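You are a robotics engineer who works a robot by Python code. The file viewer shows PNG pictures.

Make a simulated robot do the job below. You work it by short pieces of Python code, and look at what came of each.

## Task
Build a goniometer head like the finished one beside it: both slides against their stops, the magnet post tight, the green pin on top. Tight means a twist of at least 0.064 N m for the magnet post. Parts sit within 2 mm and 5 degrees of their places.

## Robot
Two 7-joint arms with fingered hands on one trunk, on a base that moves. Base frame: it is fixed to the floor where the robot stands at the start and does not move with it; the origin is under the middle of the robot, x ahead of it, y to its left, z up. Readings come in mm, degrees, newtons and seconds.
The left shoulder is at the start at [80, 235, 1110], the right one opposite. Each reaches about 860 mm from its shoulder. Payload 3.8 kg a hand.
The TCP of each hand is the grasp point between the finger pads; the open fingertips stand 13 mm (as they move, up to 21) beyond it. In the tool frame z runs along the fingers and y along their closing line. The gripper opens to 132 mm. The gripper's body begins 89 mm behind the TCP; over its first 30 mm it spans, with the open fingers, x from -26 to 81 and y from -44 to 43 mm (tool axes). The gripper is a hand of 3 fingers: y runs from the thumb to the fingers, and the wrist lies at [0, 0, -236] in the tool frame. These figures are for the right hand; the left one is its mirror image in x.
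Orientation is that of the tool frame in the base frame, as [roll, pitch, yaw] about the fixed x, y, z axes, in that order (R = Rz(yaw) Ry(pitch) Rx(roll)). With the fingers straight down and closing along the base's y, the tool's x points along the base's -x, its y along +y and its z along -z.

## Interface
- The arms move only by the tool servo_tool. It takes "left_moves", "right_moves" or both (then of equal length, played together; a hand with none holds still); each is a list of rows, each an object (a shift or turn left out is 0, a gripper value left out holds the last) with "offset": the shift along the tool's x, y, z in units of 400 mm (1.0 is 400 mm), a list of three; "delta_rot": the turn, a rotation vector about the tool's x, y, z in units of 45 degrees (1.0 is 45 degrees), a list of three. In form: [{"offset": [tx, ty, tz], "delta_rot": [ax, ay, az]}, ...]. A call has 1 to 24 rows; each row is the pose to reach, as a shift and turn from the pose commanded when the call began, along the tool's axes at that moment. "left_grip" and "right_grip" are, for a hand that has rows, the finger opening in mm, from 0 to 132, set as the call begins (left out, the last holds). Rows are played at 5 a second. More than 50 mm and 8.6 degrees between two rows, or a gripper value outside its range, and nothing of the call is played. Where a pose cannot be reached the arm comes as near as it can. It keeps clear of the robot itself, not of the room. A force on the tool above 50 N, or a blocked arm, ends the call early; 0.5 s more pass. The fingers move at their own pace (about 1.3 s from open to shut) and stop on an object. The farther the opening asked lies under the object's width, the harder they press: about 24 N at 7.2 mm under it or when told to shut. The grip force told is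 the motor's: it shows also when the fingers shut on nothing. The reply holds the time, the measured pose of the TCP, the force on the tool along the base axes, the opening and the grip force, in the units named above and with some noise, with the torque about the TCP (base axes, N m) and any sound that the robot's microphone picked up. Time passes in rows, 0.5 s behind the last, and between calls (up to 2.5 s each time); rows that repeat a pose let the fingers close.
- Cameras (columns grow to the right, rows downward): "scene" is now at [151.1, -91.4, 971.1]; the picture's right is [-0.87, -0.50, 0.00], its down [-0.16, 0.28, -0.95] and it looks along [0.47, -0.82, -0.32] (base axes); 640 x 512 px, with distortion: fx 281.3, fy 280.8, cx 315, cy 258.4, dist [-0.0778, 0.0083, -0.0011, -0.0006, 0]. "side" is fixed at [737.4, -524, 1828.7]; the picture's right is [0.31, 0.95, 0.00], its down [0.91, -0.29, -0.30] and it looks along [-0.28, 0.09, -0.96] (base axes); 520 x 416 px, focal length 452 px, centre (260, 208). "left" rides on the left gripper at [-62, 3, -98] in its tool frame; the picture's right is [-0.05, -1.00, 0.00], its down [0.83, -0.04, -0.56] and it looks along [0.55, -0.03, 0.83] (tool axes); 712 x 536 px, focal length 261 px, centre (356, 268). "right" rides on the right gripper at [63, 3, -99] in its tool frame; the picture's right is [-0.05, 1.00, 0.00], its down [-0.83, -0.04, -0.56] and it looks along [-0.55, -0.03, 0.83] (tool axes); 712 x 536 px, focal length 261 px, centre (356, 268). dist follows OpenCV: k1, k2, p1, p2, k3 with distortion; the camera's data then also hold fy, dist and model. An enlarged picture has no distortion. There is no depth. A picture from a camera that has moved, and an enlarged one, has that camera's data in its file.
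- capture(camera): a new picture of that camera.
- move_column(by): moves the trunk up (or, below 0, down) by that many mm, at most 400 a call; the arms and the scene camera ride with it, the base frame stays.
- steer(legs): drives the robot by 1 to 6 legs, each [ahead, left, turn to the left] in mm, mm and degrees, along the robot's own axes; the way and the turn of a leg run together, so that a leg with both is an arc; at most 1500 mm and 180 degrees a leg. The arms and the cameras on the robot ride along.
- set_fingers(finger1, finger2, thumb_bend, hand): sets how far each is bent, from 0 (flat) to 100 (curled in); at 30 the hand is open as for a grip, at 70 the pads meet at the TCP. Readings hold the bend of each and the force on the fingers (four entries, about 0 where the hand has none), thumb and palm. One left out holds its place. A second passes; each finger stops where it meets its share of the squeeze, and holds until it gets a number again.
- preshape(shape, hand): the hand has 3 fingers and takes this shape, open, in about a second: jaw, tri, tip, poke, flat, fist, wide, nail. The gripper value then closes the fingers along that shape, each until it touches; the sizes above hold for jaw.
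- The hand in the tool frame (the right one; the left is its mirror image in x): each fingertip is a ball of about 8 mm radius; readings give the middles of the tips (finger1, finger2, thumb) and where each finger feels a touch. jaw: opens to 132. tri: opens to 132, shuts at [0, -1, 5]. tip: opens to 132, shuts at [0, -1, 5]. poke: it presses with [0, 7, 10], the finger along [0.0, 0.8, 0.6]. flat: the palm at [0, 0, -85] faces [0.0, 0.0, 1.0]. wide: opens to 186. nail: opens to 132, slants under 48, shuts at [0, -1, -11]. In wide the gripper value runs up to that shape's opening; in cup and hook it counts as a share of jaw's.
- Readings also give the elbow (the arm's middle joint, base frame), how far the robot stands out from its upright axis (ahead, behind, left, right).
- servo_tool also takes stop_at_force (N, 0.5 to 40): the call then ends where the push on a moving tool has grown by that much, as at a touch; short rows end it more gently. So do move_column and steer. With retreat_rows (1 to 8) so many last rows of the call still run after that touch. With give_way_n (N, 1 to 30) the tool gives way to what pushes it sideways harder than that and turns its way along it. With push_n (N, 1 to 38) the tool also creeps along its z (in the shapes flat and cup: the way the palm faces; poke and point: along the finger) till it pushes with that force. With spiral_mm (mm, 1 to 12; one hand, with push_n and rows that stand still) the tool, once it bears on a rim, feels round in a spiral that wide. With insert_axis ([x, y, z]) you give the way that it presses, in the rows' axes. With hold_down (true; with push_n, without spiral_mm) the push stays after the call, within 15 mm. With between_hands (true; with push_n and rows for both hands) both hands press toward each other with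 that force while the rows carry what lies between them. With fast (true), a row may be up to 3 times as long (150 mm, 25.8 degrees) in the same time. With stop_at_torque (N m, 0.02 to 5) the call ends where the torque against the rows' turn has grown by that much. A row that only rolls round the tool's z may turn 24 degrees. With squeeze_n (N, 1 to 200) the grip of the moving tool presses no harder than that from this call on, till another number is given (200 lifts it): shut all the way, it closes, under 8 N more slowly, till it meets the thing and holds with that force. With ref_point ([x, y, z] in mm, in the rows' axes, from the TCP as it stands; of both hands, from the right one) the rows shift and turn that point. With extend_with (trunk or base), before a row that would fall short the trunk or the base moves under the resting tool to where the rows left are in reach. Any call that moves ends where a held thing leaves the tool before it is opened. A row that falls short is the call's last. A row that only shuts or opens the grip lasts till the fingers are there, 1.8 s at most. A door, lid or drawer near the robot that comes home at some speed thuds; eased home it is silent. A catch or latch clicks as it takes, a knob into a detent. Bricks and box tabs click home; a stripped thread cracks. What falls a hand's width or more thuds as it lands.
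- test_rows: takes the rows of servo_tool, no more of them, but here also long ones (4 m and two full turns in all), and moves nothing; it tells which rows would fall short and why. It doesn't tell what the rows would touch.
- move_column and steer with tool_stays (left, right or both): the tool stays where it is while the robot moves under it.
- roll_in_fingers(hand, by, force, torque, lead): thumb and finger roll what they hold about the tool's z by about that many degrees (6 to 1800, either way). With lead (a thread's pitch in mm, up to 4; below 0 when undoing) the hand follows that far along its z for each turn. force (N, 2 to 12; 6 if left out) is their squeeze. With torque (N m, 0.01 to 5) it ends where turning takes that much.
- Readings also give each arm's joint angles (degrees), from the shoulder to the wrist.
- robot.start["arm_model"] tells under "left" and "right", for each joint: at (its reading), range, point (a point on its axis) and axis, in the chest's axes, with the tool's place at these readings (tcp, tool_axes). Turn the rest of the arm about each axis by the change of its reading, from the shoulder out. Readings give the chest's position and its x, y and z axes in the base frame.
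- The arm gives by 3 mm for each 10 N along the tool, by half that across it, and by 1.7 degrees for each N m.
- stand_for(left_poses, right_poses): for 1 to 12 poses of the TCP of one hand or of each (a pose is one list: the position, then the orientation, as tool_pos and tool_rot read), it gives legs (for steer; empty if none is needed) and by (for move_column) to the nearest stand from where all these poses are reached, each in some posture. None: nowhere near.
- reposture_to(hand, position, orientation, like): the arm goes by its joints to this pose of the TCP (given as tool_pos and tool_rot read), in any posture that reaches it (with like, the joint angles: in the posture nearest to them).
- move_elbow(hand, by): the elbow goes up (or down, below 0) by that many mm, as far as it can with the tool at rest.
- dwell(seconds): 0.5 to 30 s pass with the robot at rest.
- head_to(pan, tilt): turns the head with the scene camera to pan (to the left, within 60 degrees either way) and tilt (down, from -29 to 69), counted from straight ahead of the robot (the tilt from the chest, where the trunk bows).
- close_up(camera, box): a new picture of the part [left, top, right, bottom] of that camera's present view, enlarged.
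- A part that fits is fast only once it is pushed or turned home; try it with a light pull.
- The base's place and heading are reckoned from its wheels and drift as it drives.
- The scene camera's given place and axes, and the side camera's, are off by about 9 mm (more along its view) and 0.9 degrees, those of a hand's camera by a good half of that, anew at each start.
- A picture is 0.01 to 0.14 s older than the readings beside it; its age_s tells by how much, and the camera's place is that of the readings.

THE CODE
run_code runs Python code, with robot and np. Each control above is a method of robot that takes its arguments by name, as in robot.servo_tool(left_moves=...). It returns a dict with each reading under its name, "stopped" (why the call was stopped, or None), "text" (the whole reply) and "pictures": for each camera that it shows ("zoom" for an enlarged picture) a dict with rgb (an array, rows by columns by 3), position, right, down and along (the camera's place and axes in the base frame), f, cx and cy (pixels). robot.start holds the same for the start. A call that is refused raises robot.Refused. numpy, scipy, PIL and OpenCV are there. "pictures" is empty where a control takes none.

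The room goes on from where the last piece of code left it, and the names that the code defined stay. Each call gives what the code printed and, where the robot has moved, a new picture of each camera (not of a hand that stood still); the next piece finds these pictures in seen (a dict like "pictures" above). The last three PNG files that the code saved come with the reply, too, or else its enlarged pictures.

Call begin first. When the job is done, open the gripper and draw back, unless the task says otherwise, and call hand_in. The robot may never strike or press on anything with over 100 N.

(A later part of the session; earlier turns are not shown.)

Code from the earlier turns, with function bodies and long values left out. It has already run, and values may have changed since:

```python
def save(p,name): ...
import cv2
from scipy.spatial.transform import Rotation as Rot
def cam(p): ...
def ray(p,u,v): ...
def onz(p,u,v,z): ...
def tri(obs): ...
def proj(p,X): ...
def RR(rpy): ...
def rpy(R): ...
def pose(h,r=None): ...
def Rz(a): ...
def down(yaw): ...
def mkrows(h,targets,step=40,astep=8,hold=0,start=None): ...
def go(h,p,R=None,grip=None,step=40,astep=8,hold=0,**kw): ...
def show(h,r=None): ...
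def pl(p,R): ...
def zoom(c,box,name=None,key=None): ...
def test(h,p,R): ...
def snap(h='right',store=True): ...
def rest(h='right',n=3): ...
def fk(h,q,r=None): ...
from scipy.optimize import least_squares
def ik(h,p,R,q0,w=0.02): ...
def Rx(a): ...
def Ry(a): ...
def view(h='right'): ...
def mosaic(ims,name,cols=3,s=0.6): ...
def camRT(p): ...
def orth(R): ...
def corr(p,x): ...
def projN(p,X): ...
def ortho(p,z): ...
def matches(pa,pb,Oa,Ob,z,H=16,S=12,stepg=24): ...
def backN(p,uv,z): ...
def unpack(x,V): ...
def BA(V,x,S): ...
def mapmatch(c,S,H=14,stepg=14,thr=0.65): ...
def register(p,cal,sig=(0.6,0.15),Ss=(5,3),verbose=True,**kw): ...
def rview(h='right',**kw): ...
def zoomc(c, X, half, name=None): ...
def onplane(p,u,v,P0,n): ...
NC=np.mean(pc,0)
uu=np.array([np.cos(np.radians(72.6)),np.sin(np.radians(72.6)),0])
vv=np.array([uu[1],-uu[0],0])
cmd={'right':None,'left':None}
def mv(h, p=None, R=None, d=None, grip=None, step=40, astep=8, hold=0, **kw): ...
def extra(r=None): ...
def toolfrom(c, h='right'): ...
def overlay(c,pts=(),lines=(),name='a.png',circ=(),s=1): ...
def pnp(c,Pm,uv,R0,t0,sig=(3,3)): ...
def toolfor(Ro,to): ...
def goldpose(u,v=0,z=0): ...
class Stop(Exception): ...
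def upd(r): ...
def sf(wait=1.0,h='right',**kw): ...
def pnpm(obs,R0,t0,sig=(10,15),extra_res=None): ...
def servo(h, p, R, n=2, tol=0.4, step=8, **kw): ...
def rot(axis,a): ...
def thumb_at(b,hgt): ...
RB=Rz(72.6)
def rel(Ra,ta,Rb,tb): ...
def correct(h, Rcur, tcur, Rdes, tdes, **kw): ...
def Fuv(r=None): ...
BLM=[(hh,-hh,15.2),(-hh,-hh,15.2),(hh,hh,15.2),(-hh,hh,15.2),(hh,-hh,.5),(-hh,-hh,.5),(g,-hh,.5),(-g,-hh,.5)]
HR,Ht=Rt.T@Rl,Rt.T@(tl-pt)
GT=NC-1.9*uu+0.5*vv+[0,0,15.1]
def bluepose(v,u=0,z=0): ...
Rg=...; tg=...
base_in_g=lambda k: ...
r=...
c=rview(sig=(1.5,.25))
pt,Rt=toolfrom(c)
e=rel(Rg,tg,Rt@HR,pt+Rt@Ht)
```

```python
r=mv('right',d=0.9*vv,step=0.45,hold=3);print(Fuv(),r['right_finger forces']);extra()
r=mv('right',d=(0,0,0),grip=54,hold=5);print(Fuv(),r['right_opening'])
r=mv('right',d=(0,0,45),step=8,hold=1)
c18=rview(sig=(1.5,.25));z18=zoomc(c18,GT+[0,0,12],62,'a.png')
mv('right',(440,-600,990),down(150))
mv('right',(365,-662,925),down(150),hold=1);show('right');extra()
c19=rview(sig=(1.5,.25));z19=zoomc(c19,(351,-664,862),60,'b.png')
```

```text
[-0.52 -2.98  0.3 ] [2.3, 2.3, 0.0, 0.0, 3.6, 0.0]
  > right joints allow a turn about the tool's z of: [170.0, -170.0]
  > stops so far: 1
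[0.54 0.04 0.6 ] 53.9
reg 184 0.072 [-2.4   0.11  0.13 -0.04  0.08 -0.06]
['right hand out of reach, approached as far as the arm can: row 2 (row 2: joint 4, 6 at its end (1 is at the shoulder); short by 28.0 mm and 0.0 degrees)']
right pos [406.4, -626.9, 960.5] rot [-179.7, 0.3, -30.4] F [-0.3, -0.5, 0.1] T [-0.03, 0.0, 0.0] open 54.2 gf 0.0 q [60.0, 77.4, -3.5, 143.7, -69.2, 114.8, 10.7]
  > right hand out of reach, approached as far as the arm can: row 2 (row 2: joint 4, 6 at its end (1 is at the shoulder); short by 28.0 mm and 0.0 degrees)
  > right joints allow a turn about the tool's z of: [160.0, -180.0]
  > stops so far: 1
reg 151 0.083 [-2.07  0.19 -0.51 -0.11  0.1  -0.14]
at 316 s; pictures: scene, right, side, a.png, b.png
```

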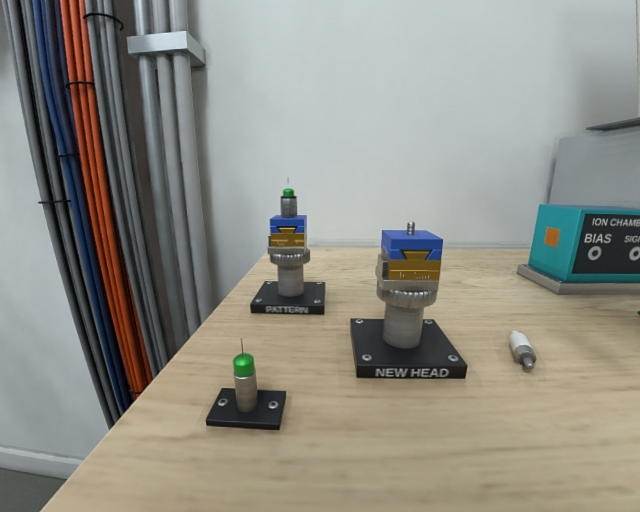

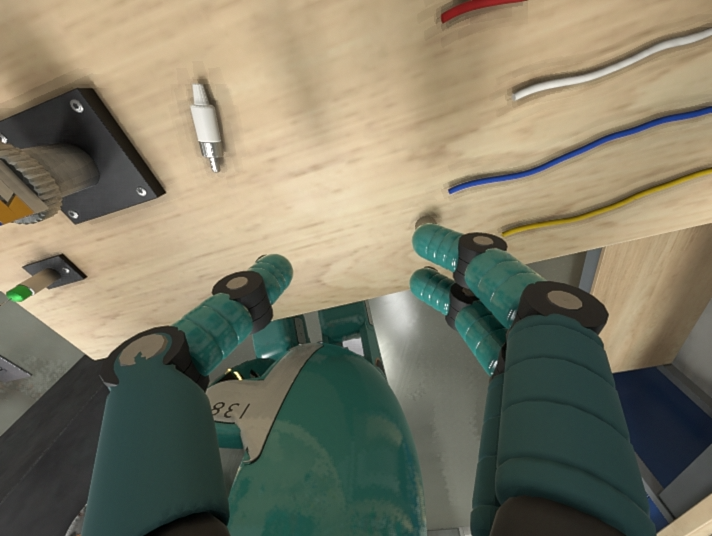

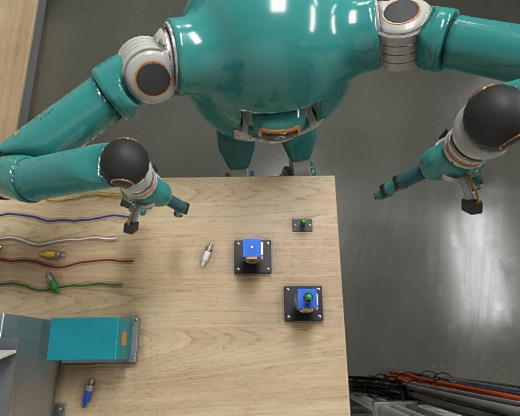

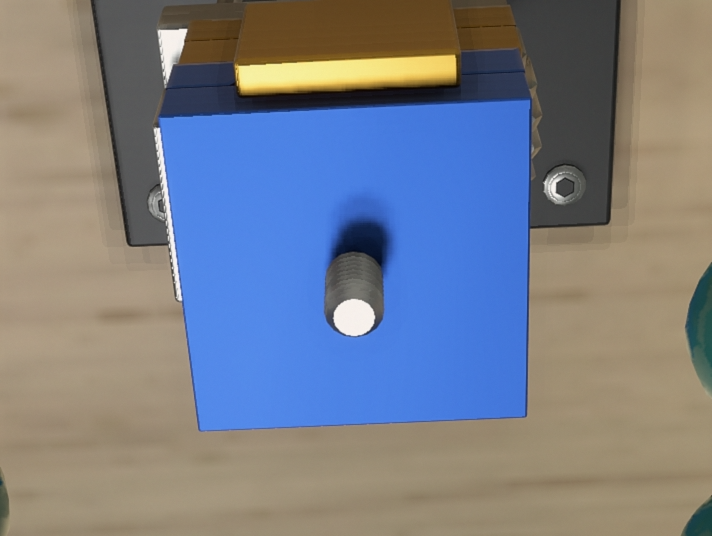

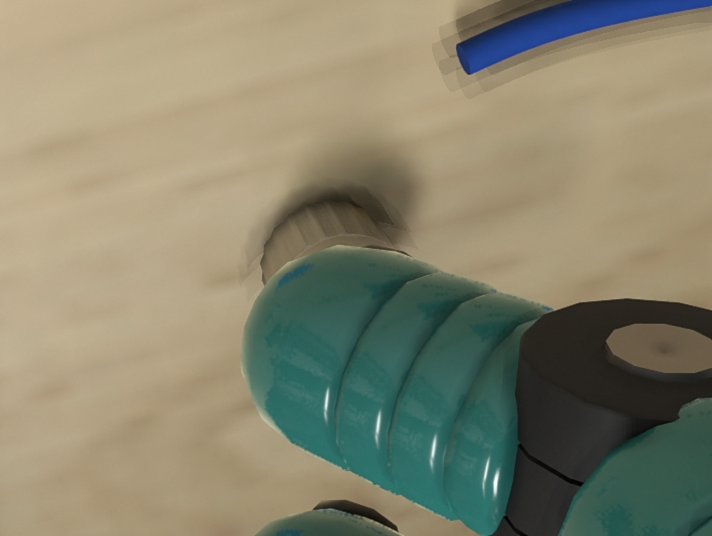

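```python
uv=[(160,117),(531,99),(200,430),(526,416),(354,317)]
Rl,tl=pnpm([(z18,BLM[:4]+[(0,0,24.2)],uv)],Rz(72.6),GT,sig=(0.7,0.5));STUD=tl+Rl@[0,0,24.2];print(rel(RB,NC,Rl,tl),STUD)
mv('right',(450,-630,1000),down(150))
r=upd(robot.steer(legs=[[-70,0,-8]]));cmd['right']=None;cmd['left']=None
print(r['robot x, y, heading']);extra();show('right')
r=upd(robot.move_elbow(hand='right',by=100));cmd['right']=None;show('right')
mv('right',(450,-620,1000),down(150),hold=1)
c=rview(sig=(4,1),Ss=(12,5,3));pt,Rt=toolfrom(c);print(pt,rpy(Rt),pose('right')[0],rpy(pose('right')[1]))
print(test('right',(351,-664,868),down(150)))
```

```text
pnp rms px 0.27 dx [ 0.22 -0.11 -0.5   0.01 -0.01  0.24]
(array([-1.94, -0.74, 14.6 ]), array([-0.01, -0.01,  0.24])) [ 533.73 -475.1   959.72]
[93.1, -302.0, -17.8]
  > stops so far: 1
right pos [337.7, -651.8, 1001.1] rot [179.9, -0.2, -38.2] F [0.1, -0.4, -0.3] T [0.02, 0.01, -0.02] open 54.2 gf 0.0 q [76.0, 81.4, -18.7, 133.5, -68.6, 112.3, 4.8]
right pos [336.5, -651.8, 1002.0] rot [179.8, -0.2, -38.3] F [0.3, -0.6, 0.1] T [0.02, 0.01, 0.0] open 54.2 gf 0.0 q [110.7, 96.8, -63.2, 135.2, -65.2, 93.4, -3.4]
reg 173 0.105 [-0.4   1.87 -0.18  0.03  0.08 -0.17]
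[ 450.29 -621.14  999.87] [-179.78   -0.03  -29.9 ] [ 451.2 -623.1  998.7] [-179.7    0.   -30. ]
every row is in reach
right fingertips at the last pose, as now bent (base frame): [[344.0, -697.0, 864.0], [322.0, -686.0, 864.0], [368.0, -631.0, 865.0]]
at 322 s; pictures: scene, right, left, side
```

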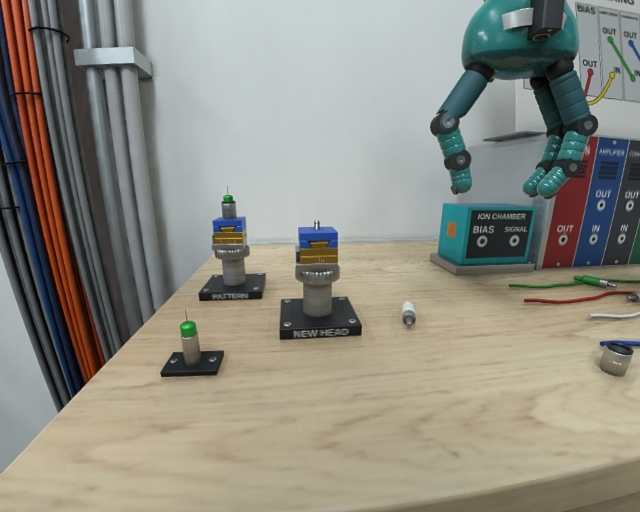

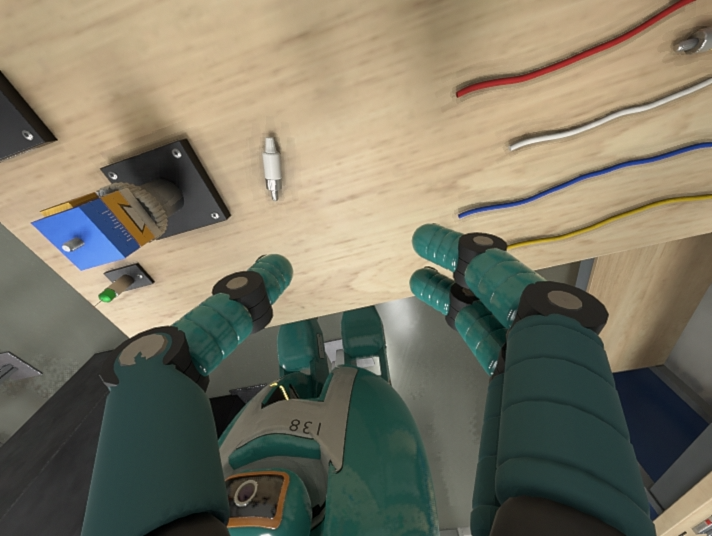

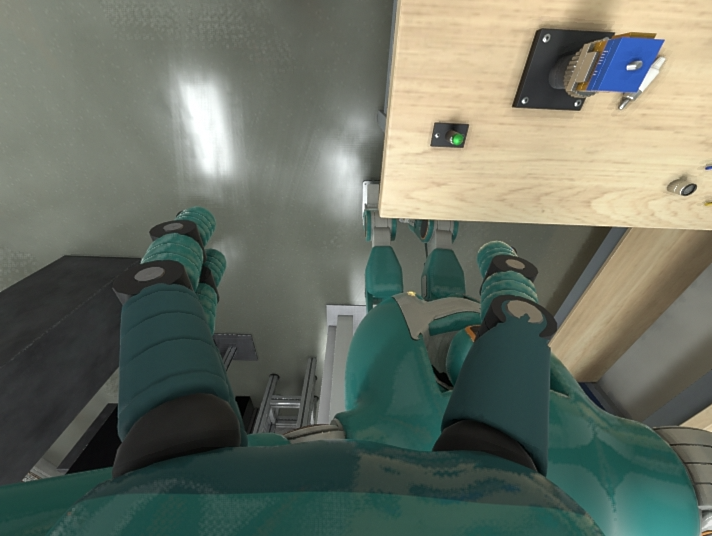

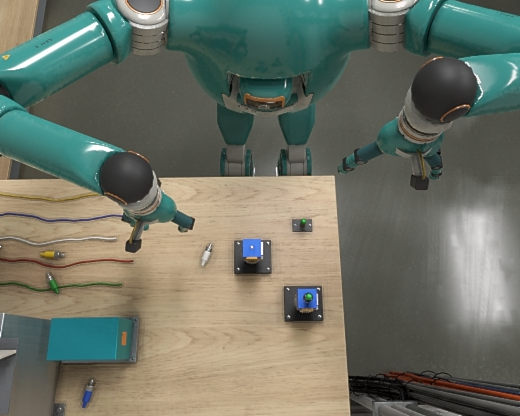

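```python
mv('right',(365,-668,940),down(150))
mv('right',(362,-668,915),down(150),hold=1);show('right')
c19=rview(sig=(1.5,.25));z19=zoomc(c19,(351,-664,862),60,'a.png')
mv('right',(355,-660,915),down(50),hold=1);show('right')
c20=rview(sig=(1.5,.25));z20=zoomc(c20,(351,-664,862),60,'b.png')
```

```text
right pos [362.4, -670.4, 916.4] rot [-179.8, 0.0, -30.0] F [0.3, 1.1, 0.2] T [-0.01, 0.02, 0.03] open 54.2 gf 0.0 q [97.8, 93.5, -69.0, 133.3, -80.0, 83.2, -14.7]
reg 93 0.138 [-2.67  1.54 -0.38  0.06  0.02 -0.26]
right pos [354.8, -660.1, 914.1] rot [180.0, 0.2, -129.9] F [0.3, -0.1, 0.6] T [0.04, -0.01, 0.02] open 54.2 gf 0.1 q [102.5, 94.1, -72.5, 135.9, -79.3, 82.6, 87.7]
reg 252 0.057 [-0.61  1.05  0.38  0.07  0.14 -0.14]
at 328 s; pictures: scene, right, side, a.png, b.png
```

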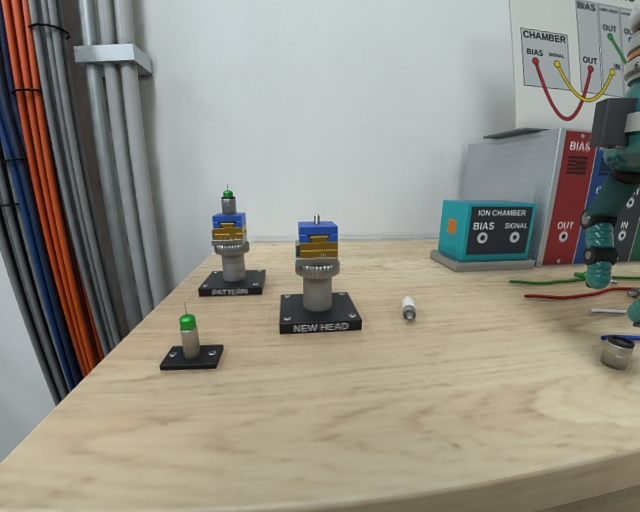

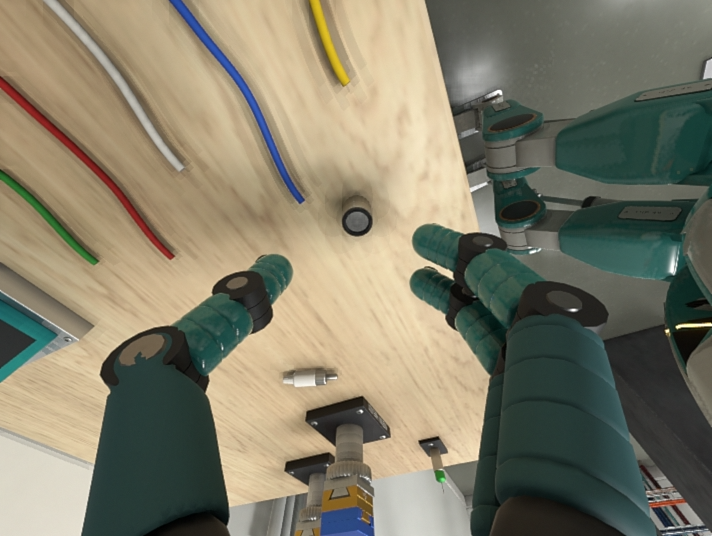

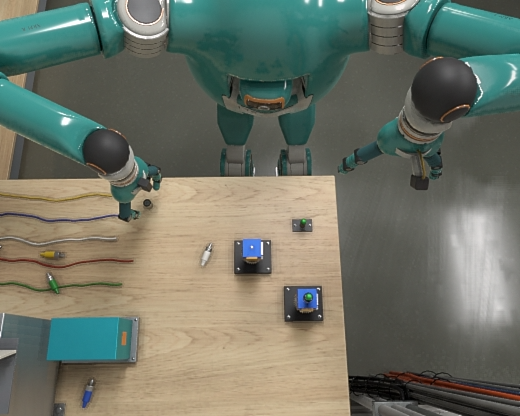

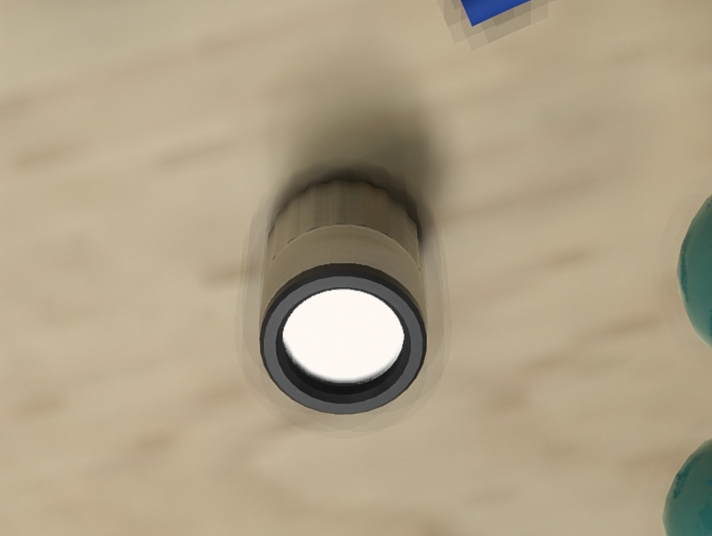

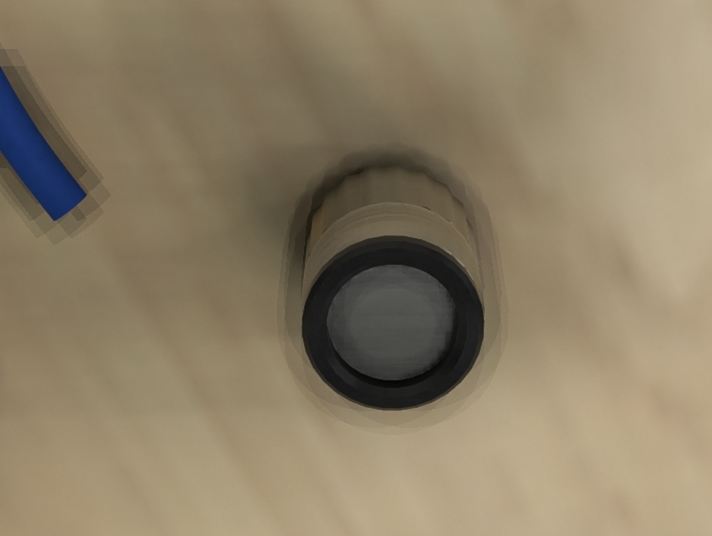

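```python
PT,e=tri([(z19,343,344),(z20,393,328)]);print(PT,e,'dia',np.linalg.norm(onz(z19,261,344,PT[2])-onz(z19,426,344,PT[2])))
Rp=down(100)
gp=np.r_[PT[:2],851+13+5.0]-Rp@[0,2.3,0]
mv('right',gp+[0,0,40],Rp,grip=30,hold=3)
servo('right',gp+[0,0,35],Rp,n=1)
r=mv('right',d=(0,0,-33),step=8,hold=1,stop_at_force=3)
c=servo('right',gp,Rp,n=2,tol=0.5,stop_at_force=3)
r=mv('right',d=(0,0,0),grip=19,hold=4);print(r['right_fingertips'],r['right_finger forces'])
pt,Rt=toolfrom(c);z=zoomc(c,gp,70)
overlay(z,pts=[PT],circ=[(pt+Rt@np.array(t),8) for t in r['right_fingertips']],name='a.png')
```

```text
[ 349.37 -660.81  873.32] [0.32, 0.32] dia 17.14163540874436
err [-0.39 -1.27 -6.44] [-0.   -0.23 -0.06]
err [-0.69  0.94 -0.52] [ 0.21  0.24 -0.07]
err [-0.56 -0.07 -1.38] [ 0.17  0.22 -0.08]
err [ 0.34 -0.2  -0.46] [-0.21  0.07 -0.11]
[[12.3, 17.4, 4.9], [-11.0, 17.4, 6.7], [-0.2, -19.4, 4.1]] [0.1, 0.0, 0.0, 0.0, 0.1, 0.0]
at 337 s; pictures: scene, right, side, a.png
```

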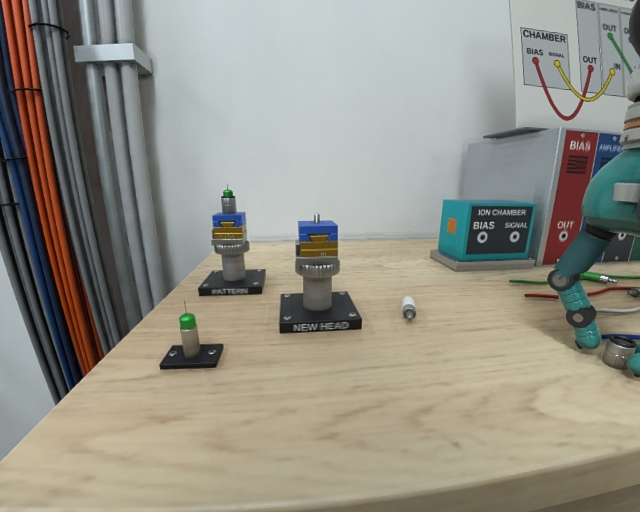

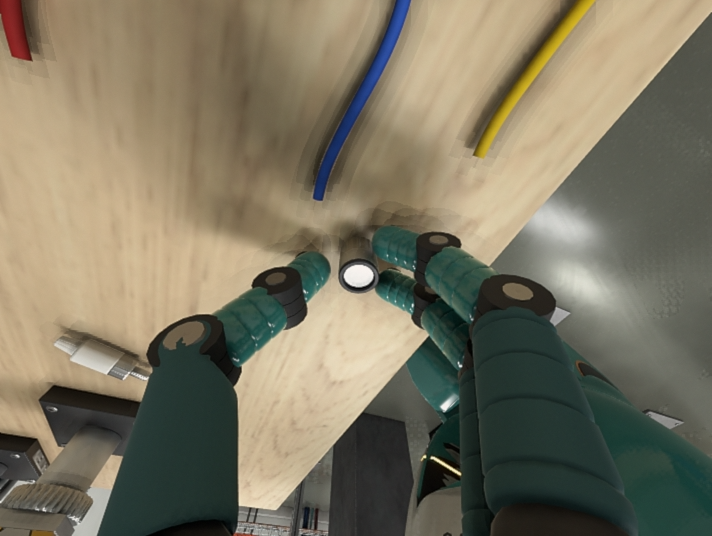

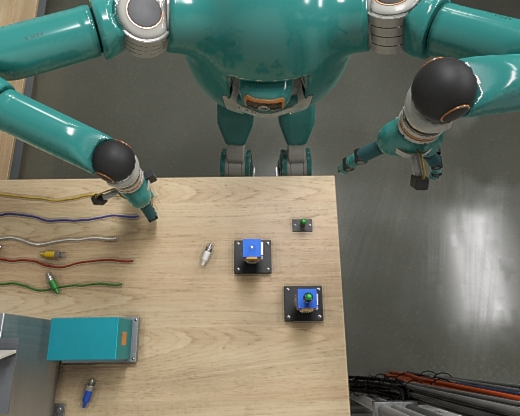

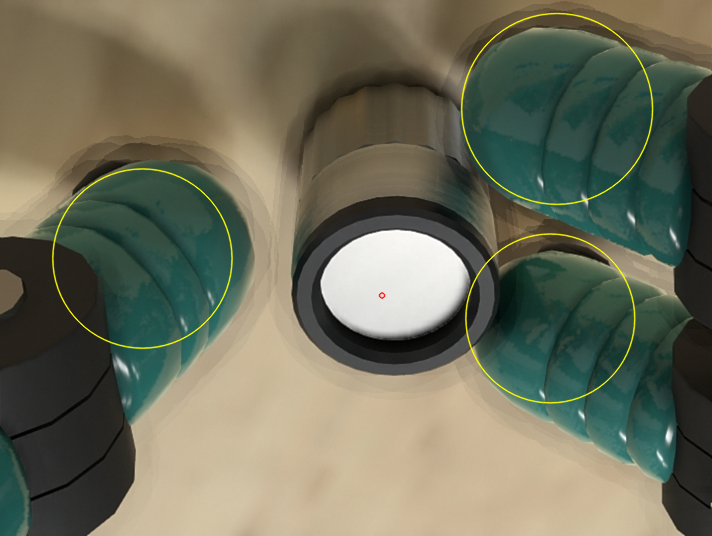

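```python
Xp=onz(z,395,291,873.3);print(Rt.T@(Xp-pt))
e=Rt.T@(Xp-pt)-[0,2.4,0];e[2]=0
mv('right',d=Rt@e,hold=1)
r=mv('right',d=(0,0,0),grip=14,hold=4);print(r['right_fingertips'],r['right_finger forces'])
r=mv('right',d=(0,0,0),grip=6.5,hold=6);show('right');print(r['right_fingertips'],r['right_finger forces'])
BOX2=[297,215,417,305]
c21=rview(sig=(1.5,.25));z21=zoom('right',BOX2,'a.png')
r=mv('right',d=(0,0,6),hold=2);show('right');print(r['right_fingertips'],r['right_finger forces'])
c22=rview(sig=(1.5,.25));z22=zoom('right',BOX2,'b.png')
```

```text
[ 0.57  3.14 -3.85]
[[12.0, 12.7, 5.1], [-11.3, 14.5, 5.6], [0.0, -15.1, 4.0]] [0.5, 0.3, 0.1, 0.1, 0.2, 0.1]
right pos [351.8, -663.6, 866.8] rot [-180.0, 0.1, -80.1] F [-0.1, 0.5, -0.1] T [0.02, -0.01, -0.01] open 11.9 gf 17.5 q [98.1, 93.3, -77.5, 137.1, -87.0, 76.7, 38.8]
[[12.1, 11.3, 4.0], [-12.1, 12.3, 4.0], [-0.3, -12.2, 2.6]] [8.6, 8.3, 0.0, 0.1, 14.9, 0.0]
reg 61 0.06 [-0.45  2.57 -0.15  0.11  0.12 -0.13]
right pos [351.0, -661.8, 874.0] rot [-179.9, 0.1, -80.1] F [-0.1, 0.0, -0.5] T [-0.01, 0.01, 0.01] open 11.2 gf 16.4 q [98.8, 93.7, -76.9, 137.2, -85.9, 77.4, 38.6]
[[12.1, 11.3, 4.0], [-12.1, 12.3, 4.0], [-0.3, -12.2, 2.6]] [7.1, 7.6, 0.1, 0.0, 13.0, 0.0]
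reg 67 0.063 [-1.44  1.54 -0.49 -0.01  0.09 -0.19]
at 343 s; pictures: scene, right, side, a.png, b.png
```

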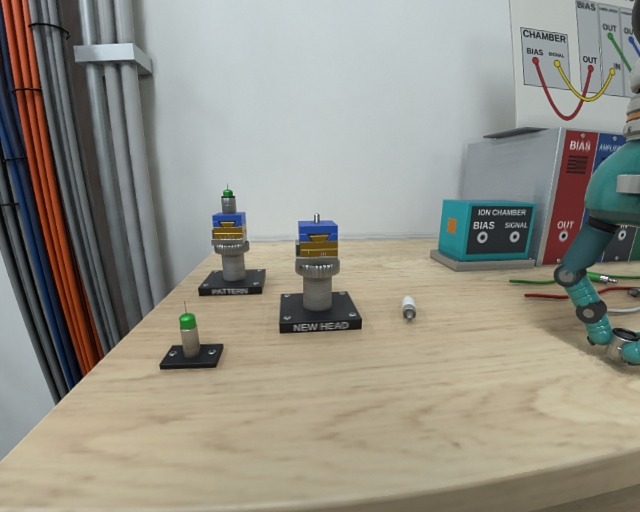

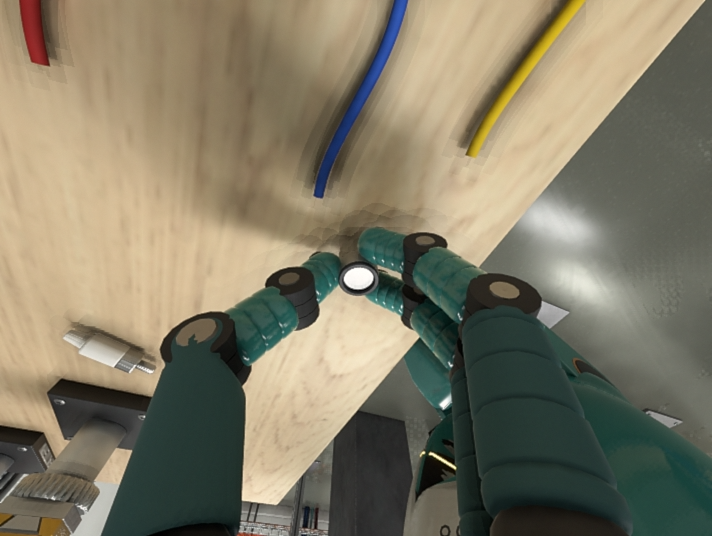

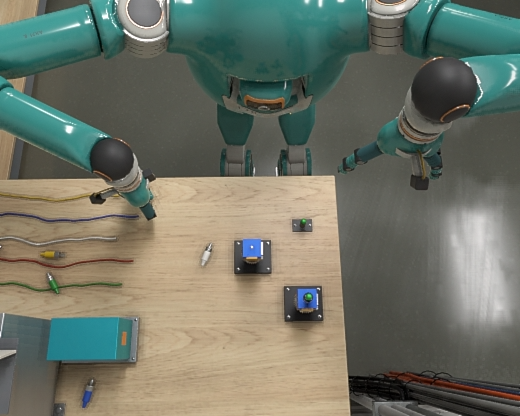

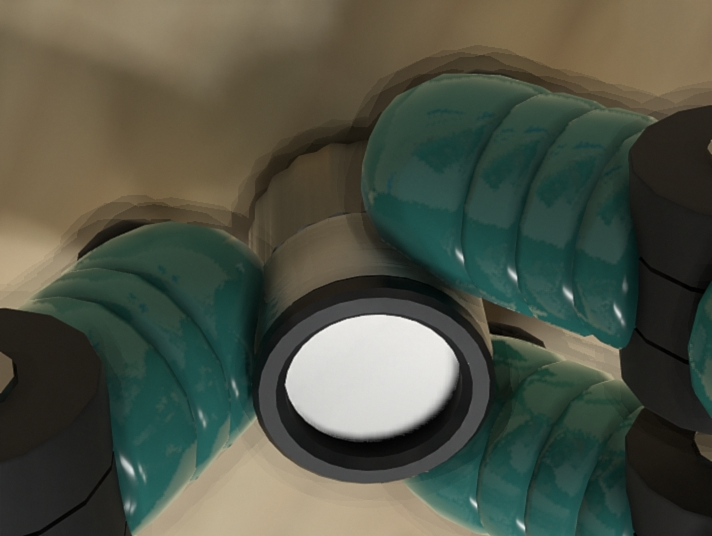

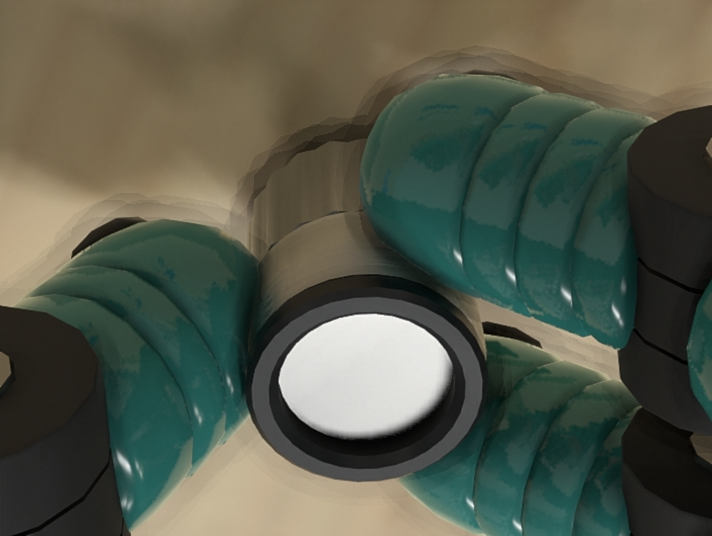

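```python
r=mv('right',d=(0,0,-6.5),step=1,hold=1,stop_at_force=2);show('right')
r=mv('right',d=(0,0,0),grip=20,hold=5);print(r['right_fingertips'],r['right_finger forces'])
c=rview(sig=(1.5,.25));pt,Rt=toolfrom(c);print(pt)
def zreg(c,box,name=None):
    z=dict(zoom(c['camera'],box,name))
    for k in('position','right','down','along'): z[k]=c[k]
    return z
z=zreg(c,BOX2,'a.png')
def ringfit(z,guess,rad,seed_r=None,n=72,half=10,sign=0,mask=None):
    # fit a horizontal circle (centre guess 3D, fixed z) to the strongest edge near its projection
    gimg=cv2.GaussianBlur(z['rgb'].astype('f4').mean(2),(0,0),1.2);X=np.array(guess,float)
    from scipy.ndimage import map_coordinates
    for hf in (half*2,half,half/2):
        a=np.linspace(0,2*np.pi,n,endpoint=False);D=np.c_[np.cos(a),np.sin(a),0*a]
        uv=projN(z,X+rad*D)[0];nn=projN(z,X+(rad+.1)*D)[0]-uv;nn/=np.linalg.norm(nn,axis=1)[:,None]
        s=np.arange(-hf,hf+.1,.5);Pp=uv[:,None]+s[None,:,None]*nn[:,None]
        prof=map_coordinates(gimg,[Pp[...,1],Pp[...,0]],order=1,mode='nearest');gr=np.gradient(prof,axis=1)
        gr=np.abs(gr) if sign==0 else gr*sign
        k=gr.argmax(1);ok=gr.max(1)>1.0
        E=backN(z,Pp[np.arange(n),k][ok],X[2])[:,:2]
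        s_=least_squares(lambda x:np.r_[(np.linalg.norm(E-x[:2],axis=1)-x[2])/0.1,(x[2]-rad)/0.3],np.r_[X[:2],rad],loss='cauchy')
        X[:2]=s_.x[:2];rad=s_.x[2]
    return X,rad
```

```text
right pos [350.2, -663.2, 867.4] rot [-180.0, 0.1, -80.1] F [0.2, -0.6, -1.0] T [0.01, 0.01, 0.02] open 11.3 gf 16.1 q [97.9, 93.4, -77.2, 137.1, -87.0, 76.7, 38.7]
[[12.4, 18.6, 4.3], [-11.3, 17.3, 5.5], [0.1, -19.2, 3.5]] [0.0, 0.0, 0.0, 0.1, 0.1, 0.0]
reg 74 0.055 [-1.09  1.19 -0.45  0.04  0.14 -0.04]
[ 350.77 -661.7   869.16]
at 347 s; pictures: scene, right, side, a.png
```

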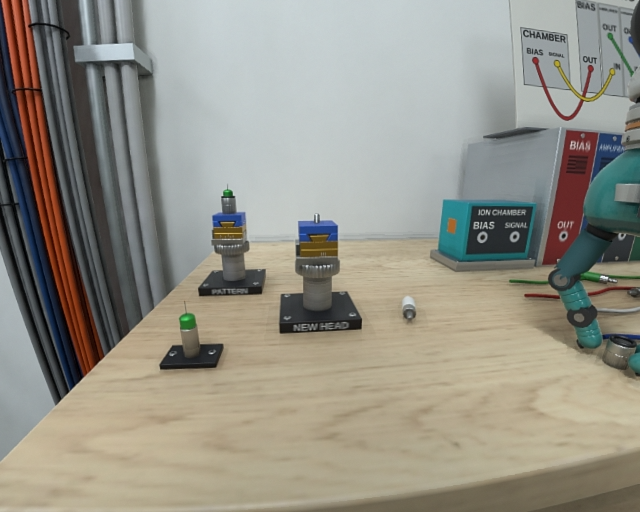

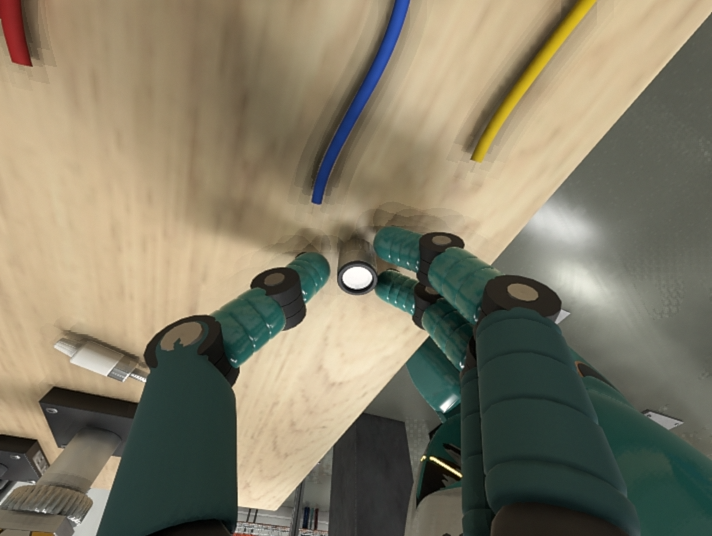

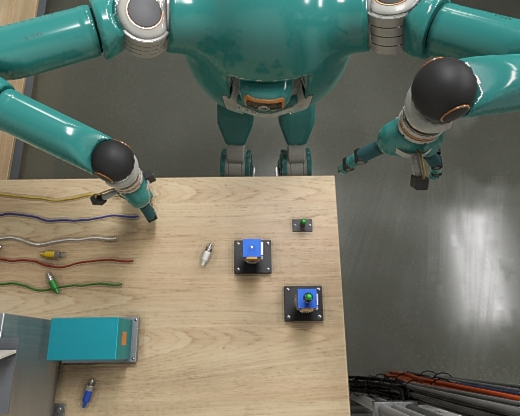

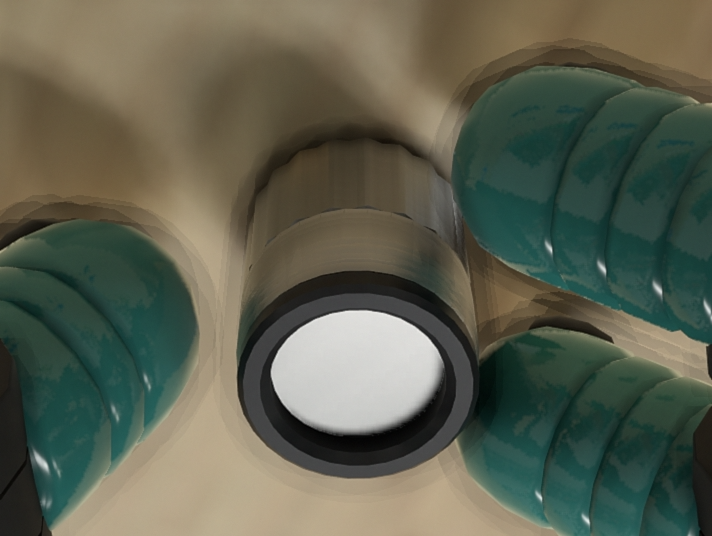

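```python
X0p=onz(z,358,382,873.3);print(Rt.T@(X0p-pt))
r=mv('right',d=(0,0,0),grip=14,hold=4);print(r['right_fingertips'],r['right_finger forces'],r['right_opening'])
r=mv('right',d=(0,0,0),grip=10,hold=6,squeeze_n=7);show('right');print(r['right_fingertips'],r['right_finger forces'])
c21=rview(sig=(1.5,.25));z21=zreg(c21,BOX2,'a.png')
r=mv('right',d=(0,0,6),hold=2);show('right');print(r['right_fingertips'],r['right_finger forces'])
c22=rview(sig=(1.5,.25));z22=zreg(c22,BOX2,'b.png')
```

```text
[-0.33  2.52 -4.14]
[[12.9, 15.1, 4.6], [-12.5, 13.9, 5.2], [0.6, -14.9, 3.6]] [0.2, 0.4, 0.1, 0.0, 0.5, 0.0] 14.7
right pos [350.2, -663.1, 867.9] rot [-179.9, 0.1, -80.1] F [0.2, 1.4, 0.5] T [-0.02, 0.01, 0.01] open 11.1 gf 3.5 q [97.9, 93.5, -77.2, 137.1, -86.9, 76.8, 38.7]
[[12.1, 13.0, 5.2], [-12.2, 13.3, 5.2], [-0.4, -12.9, 4.0]] [0.9, 1.9, 0.0, 0.0, 2.8, 0.1]
reg 61 0.069 [-1.12  1.15 -0.52  0.04  0.14 -0.05]
right pos [349.9, -662.9, 872.3] rot [-179.9, 0.1, -80.1] F [0.0, -0.4, -1.7] T [-0.02, -0.03, -0.03] open 11.5 gf 3.3 q [98.4, 93.7, -76.7, 137.2, -86.1, 77.3, 38.5]
[[12.1, 13.0, 5.2], [-12.2, 13.3, 5.2], [-0.3, -14.1, 4.1]] [0.9, 1.5, 0.0, 0.1, 2.2, 0.0]
reg 66 0.063 [-1.01  0.44 -1.1   0.    0.12 -0.22]
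at 353 s; pictures: scene, right, side, a.png, b.png
```

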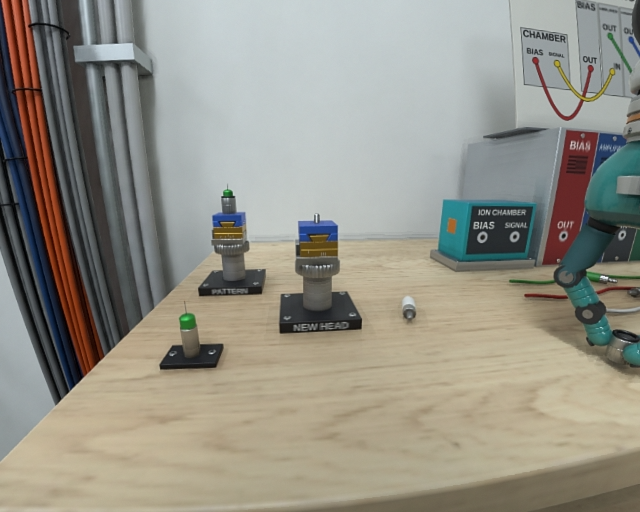

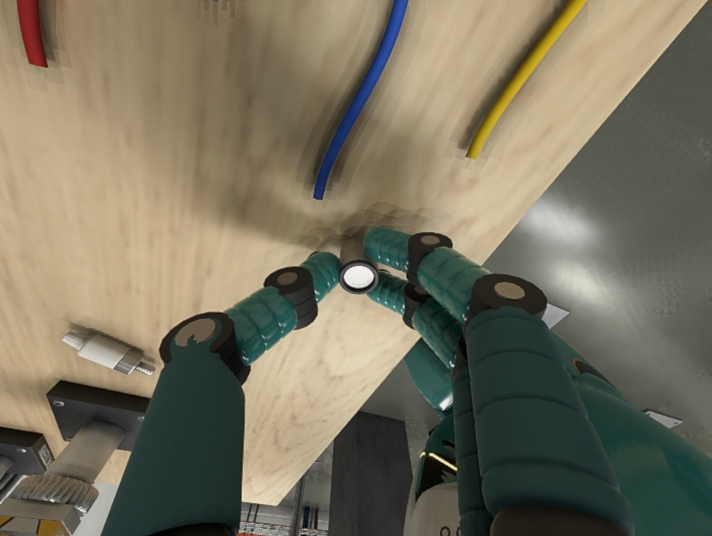

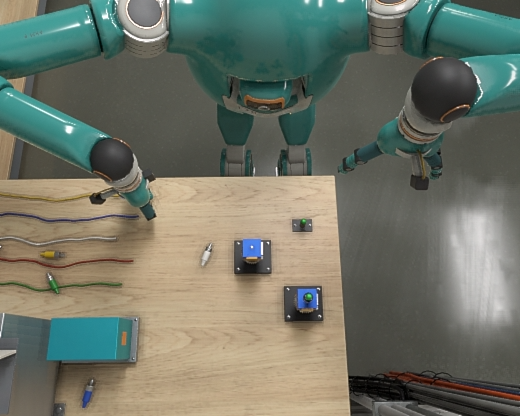

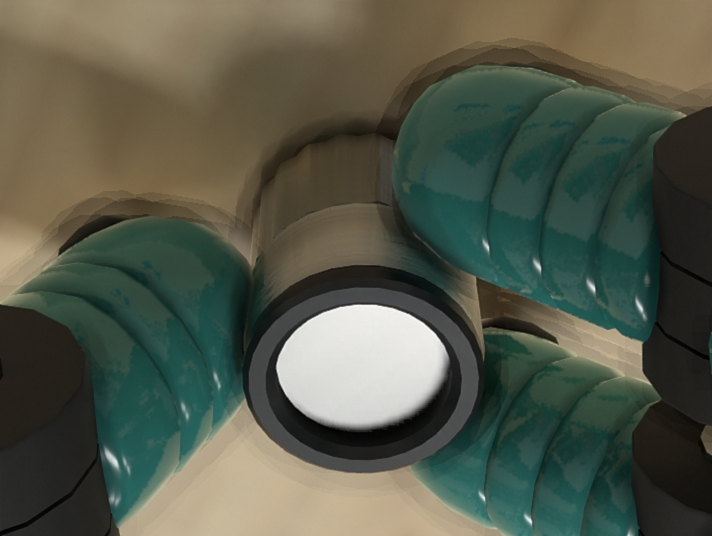

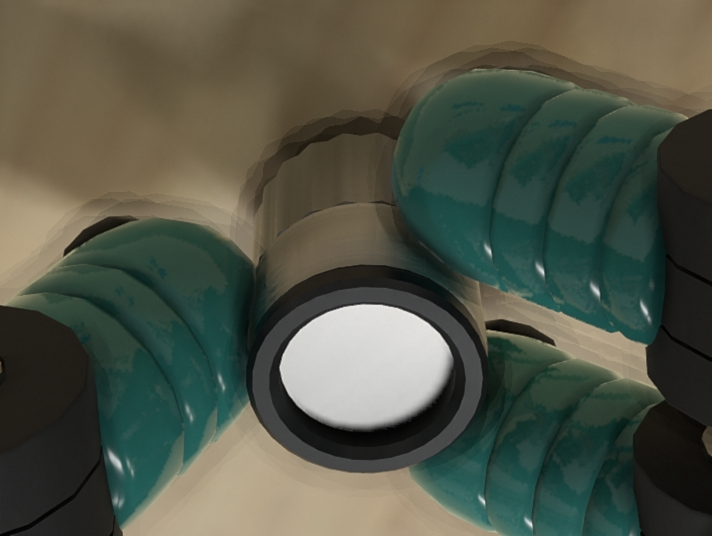

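```python
pt21,Rt21=toolfrom(c21);pt,Rt=toolfrom(c22)
top=onz(z22,367,377,873.3+pt[2]-pt21[2]);PH=Rt.T@(top-pt);AXH=Rt21.T@[0,0,-1.];print(PH,AXH)
PB=PH+22.3*AXH   # bottom centre in tool frame
R=down(162.6);R=Rot.align_vectors([[0,0,-1.]],[R@AXH])[0].as_matrix()@R
p=STUD+[0,0,4]-R@PB;print(p,rpy(R))
r=mv('right',(400,-640,885),down(130),step=8,astep=4);print(r['right_finger forces'])
r=mv('right',(470,-590,925),down(150),step=8,astep=4);print(r['right_finger forces'])
r=mv('right',p-60*uu+[0,0,10],R,step=8,astep=4);print(r['right_finger forces'])
r=mv('right',p+[0,0,6],R,step=8,hold=1);print(r['right_finger forces'],r['right_fingertips'])
c23=servo('right',p,R,n=3,tol=0.4,step=3,stop_at_force=2);show('right')
z23=zreg(c23,BOX2,'a.png')
zs23=zoom('scene',[265,170,372,256],'b.png')
```

```text
[-0.16  3.18 -3.81] [0. 0. 1.]
[ 534.82 -472.1   982.21] [-179.91    0.19  -17.4 ]
[0.9, 1.5, 0.1, 0.1, 1.8, 0.0]
[1.2, 1.7, 0.0, 0.0, 2.2, 0.0]
[1.8, 2.0, 0.0, 0.0, 3.0, 0.1]
[2.7, 3.0, 0.1, 0.0, 4.9, 0.0] [[11.6, 13.2, 4.4], [-11.8, 11.7, 5.0], [-0.2, -12.6, 2.8]]
err [ 0.8  -0.68 -7.04] [-0.06 -0.13 -0.09]
err [-0.05 -0.31  0.24] [-0.05 -0.17 -0.1 ]
right pos [535.4, -473.7, 981.4] rot [-179.9, 0.3, -17.4] F [-0.5, 0.2, -0.3] T [-0.03, -0.01, 0.0] open 11.2 gf 3.8 q [118.3, 45.4, -71.3, 95.8, -78.0, 95.3, -13.1]
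at 365 s; pictures: scene, right, side, a.png, b.png
```

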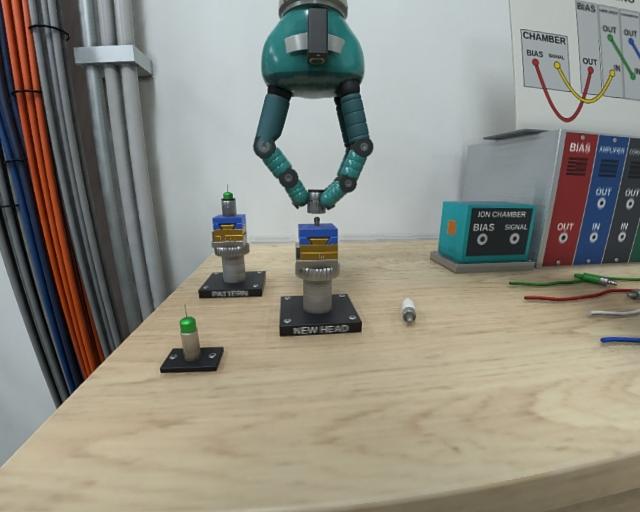

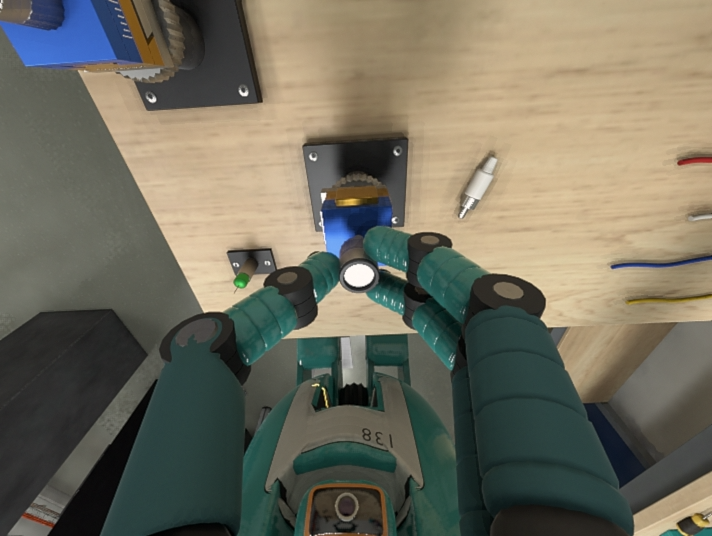

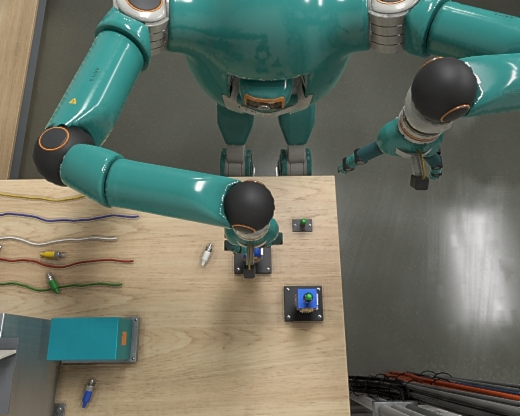

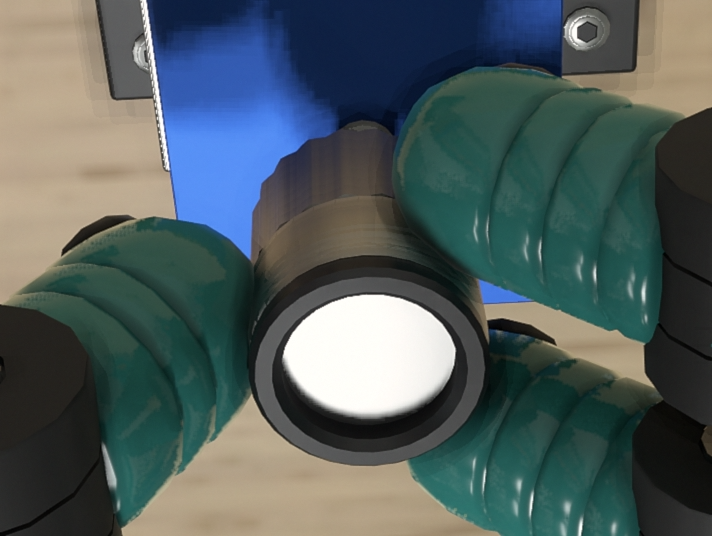

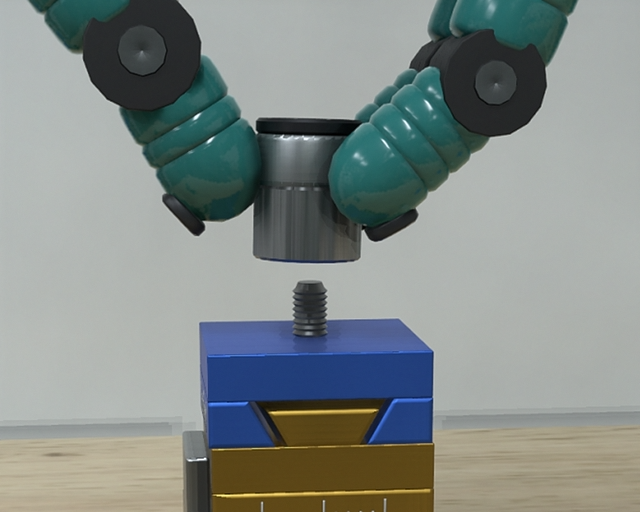

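```python
pl_=robot.capture(camera='left')['pictures']['left'];uv=projN(pl_,STUD+[0,0,5])[0];print(uv)
zl=zoom('left',[min(uv[0]-55,600),max(uv[1]-42,0),min(uv[0]-55,600)+110,max(uv[1]-42,0)+84],'a.png')
pt,Rt=toolfrom(c23)
def circ(Cn,rad,n=36): 
    a=np.linspace(0,2*np.pi,n+1);Pp=np.array(Cn)+rad*np.c_[np.cos(a),np.sin(a),0*a];return list(zip(Pp[:-1],Pp[1:]))
overlay(z23,lines=circ(STUD-[0,0,9],2.8)+circ(pt+Rt@PB,8.5)+circ(pt+Rt@PH,8.0)+[(tl+Rl@BLM[0],tl+Rl@BLM[2]),(tl+Rl@BLM[2],tl+Rl@BLM[3]),(tl+Rl@BLM[1],tl+Rl@BLM[3])],name='b.png')
```

```text
[662.87  61.23]
at 365 s; pictures: a.png, b.png
```

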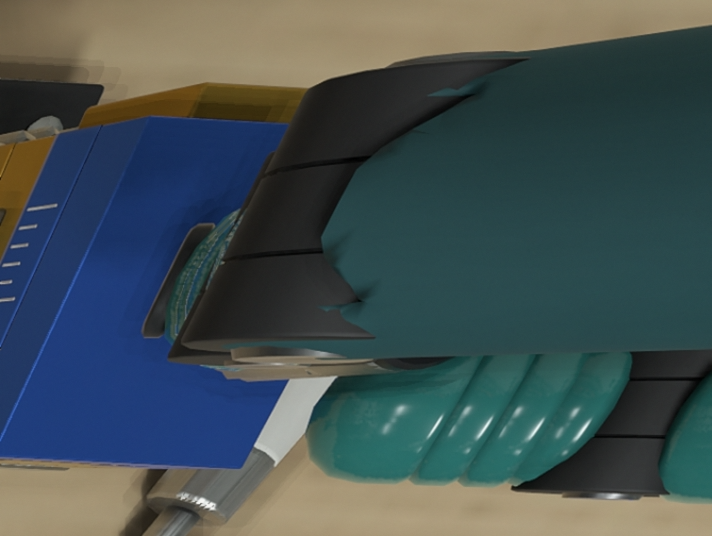

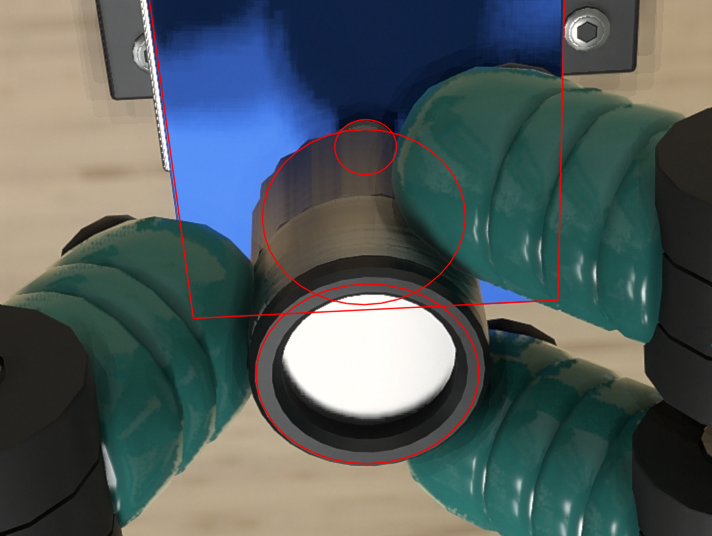

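```python
r=mv('right',d=-0.3*vv-0.45*uu+[0,0,-2],step=1,hold=1);print(Fuv())
r=mv('right',d=(0,0,-7),step=0.5,hold=1,stop_at_force=2);print(Fuv(),r['right_finger forces']);extra()
c24=rview(sig=(1.5,.25));pt,Rt=toolfrom(c24);print('bottom vs stud top',RB.T@(pt+Rt@PB-STUD),Fuv())
z24=zreg(c24,BOX2,'a.png')
zs24=zoom('scene',[265,180,372,266],'b.png')
```

```text
[-1.41 -0.82 -0.7 ]
[-0.93 -0.97 -0.4 ] [2.2, 2.5, 0.0, 0.1, 3.4, 0.0]
  > right joints allow a turn about the tool's z of: [190.0, -160.0]
  > stops so far: 1
reg 139 0.064 [-1.97  0.41  0.91 -0.05  0.04 -0.01]
bottom vs stud top [-0.34  0.22 -5.56] [-0.54 -0.04 -1.3 ]
at 370 s; pictures: scene, right, side, a.png, b.png
```

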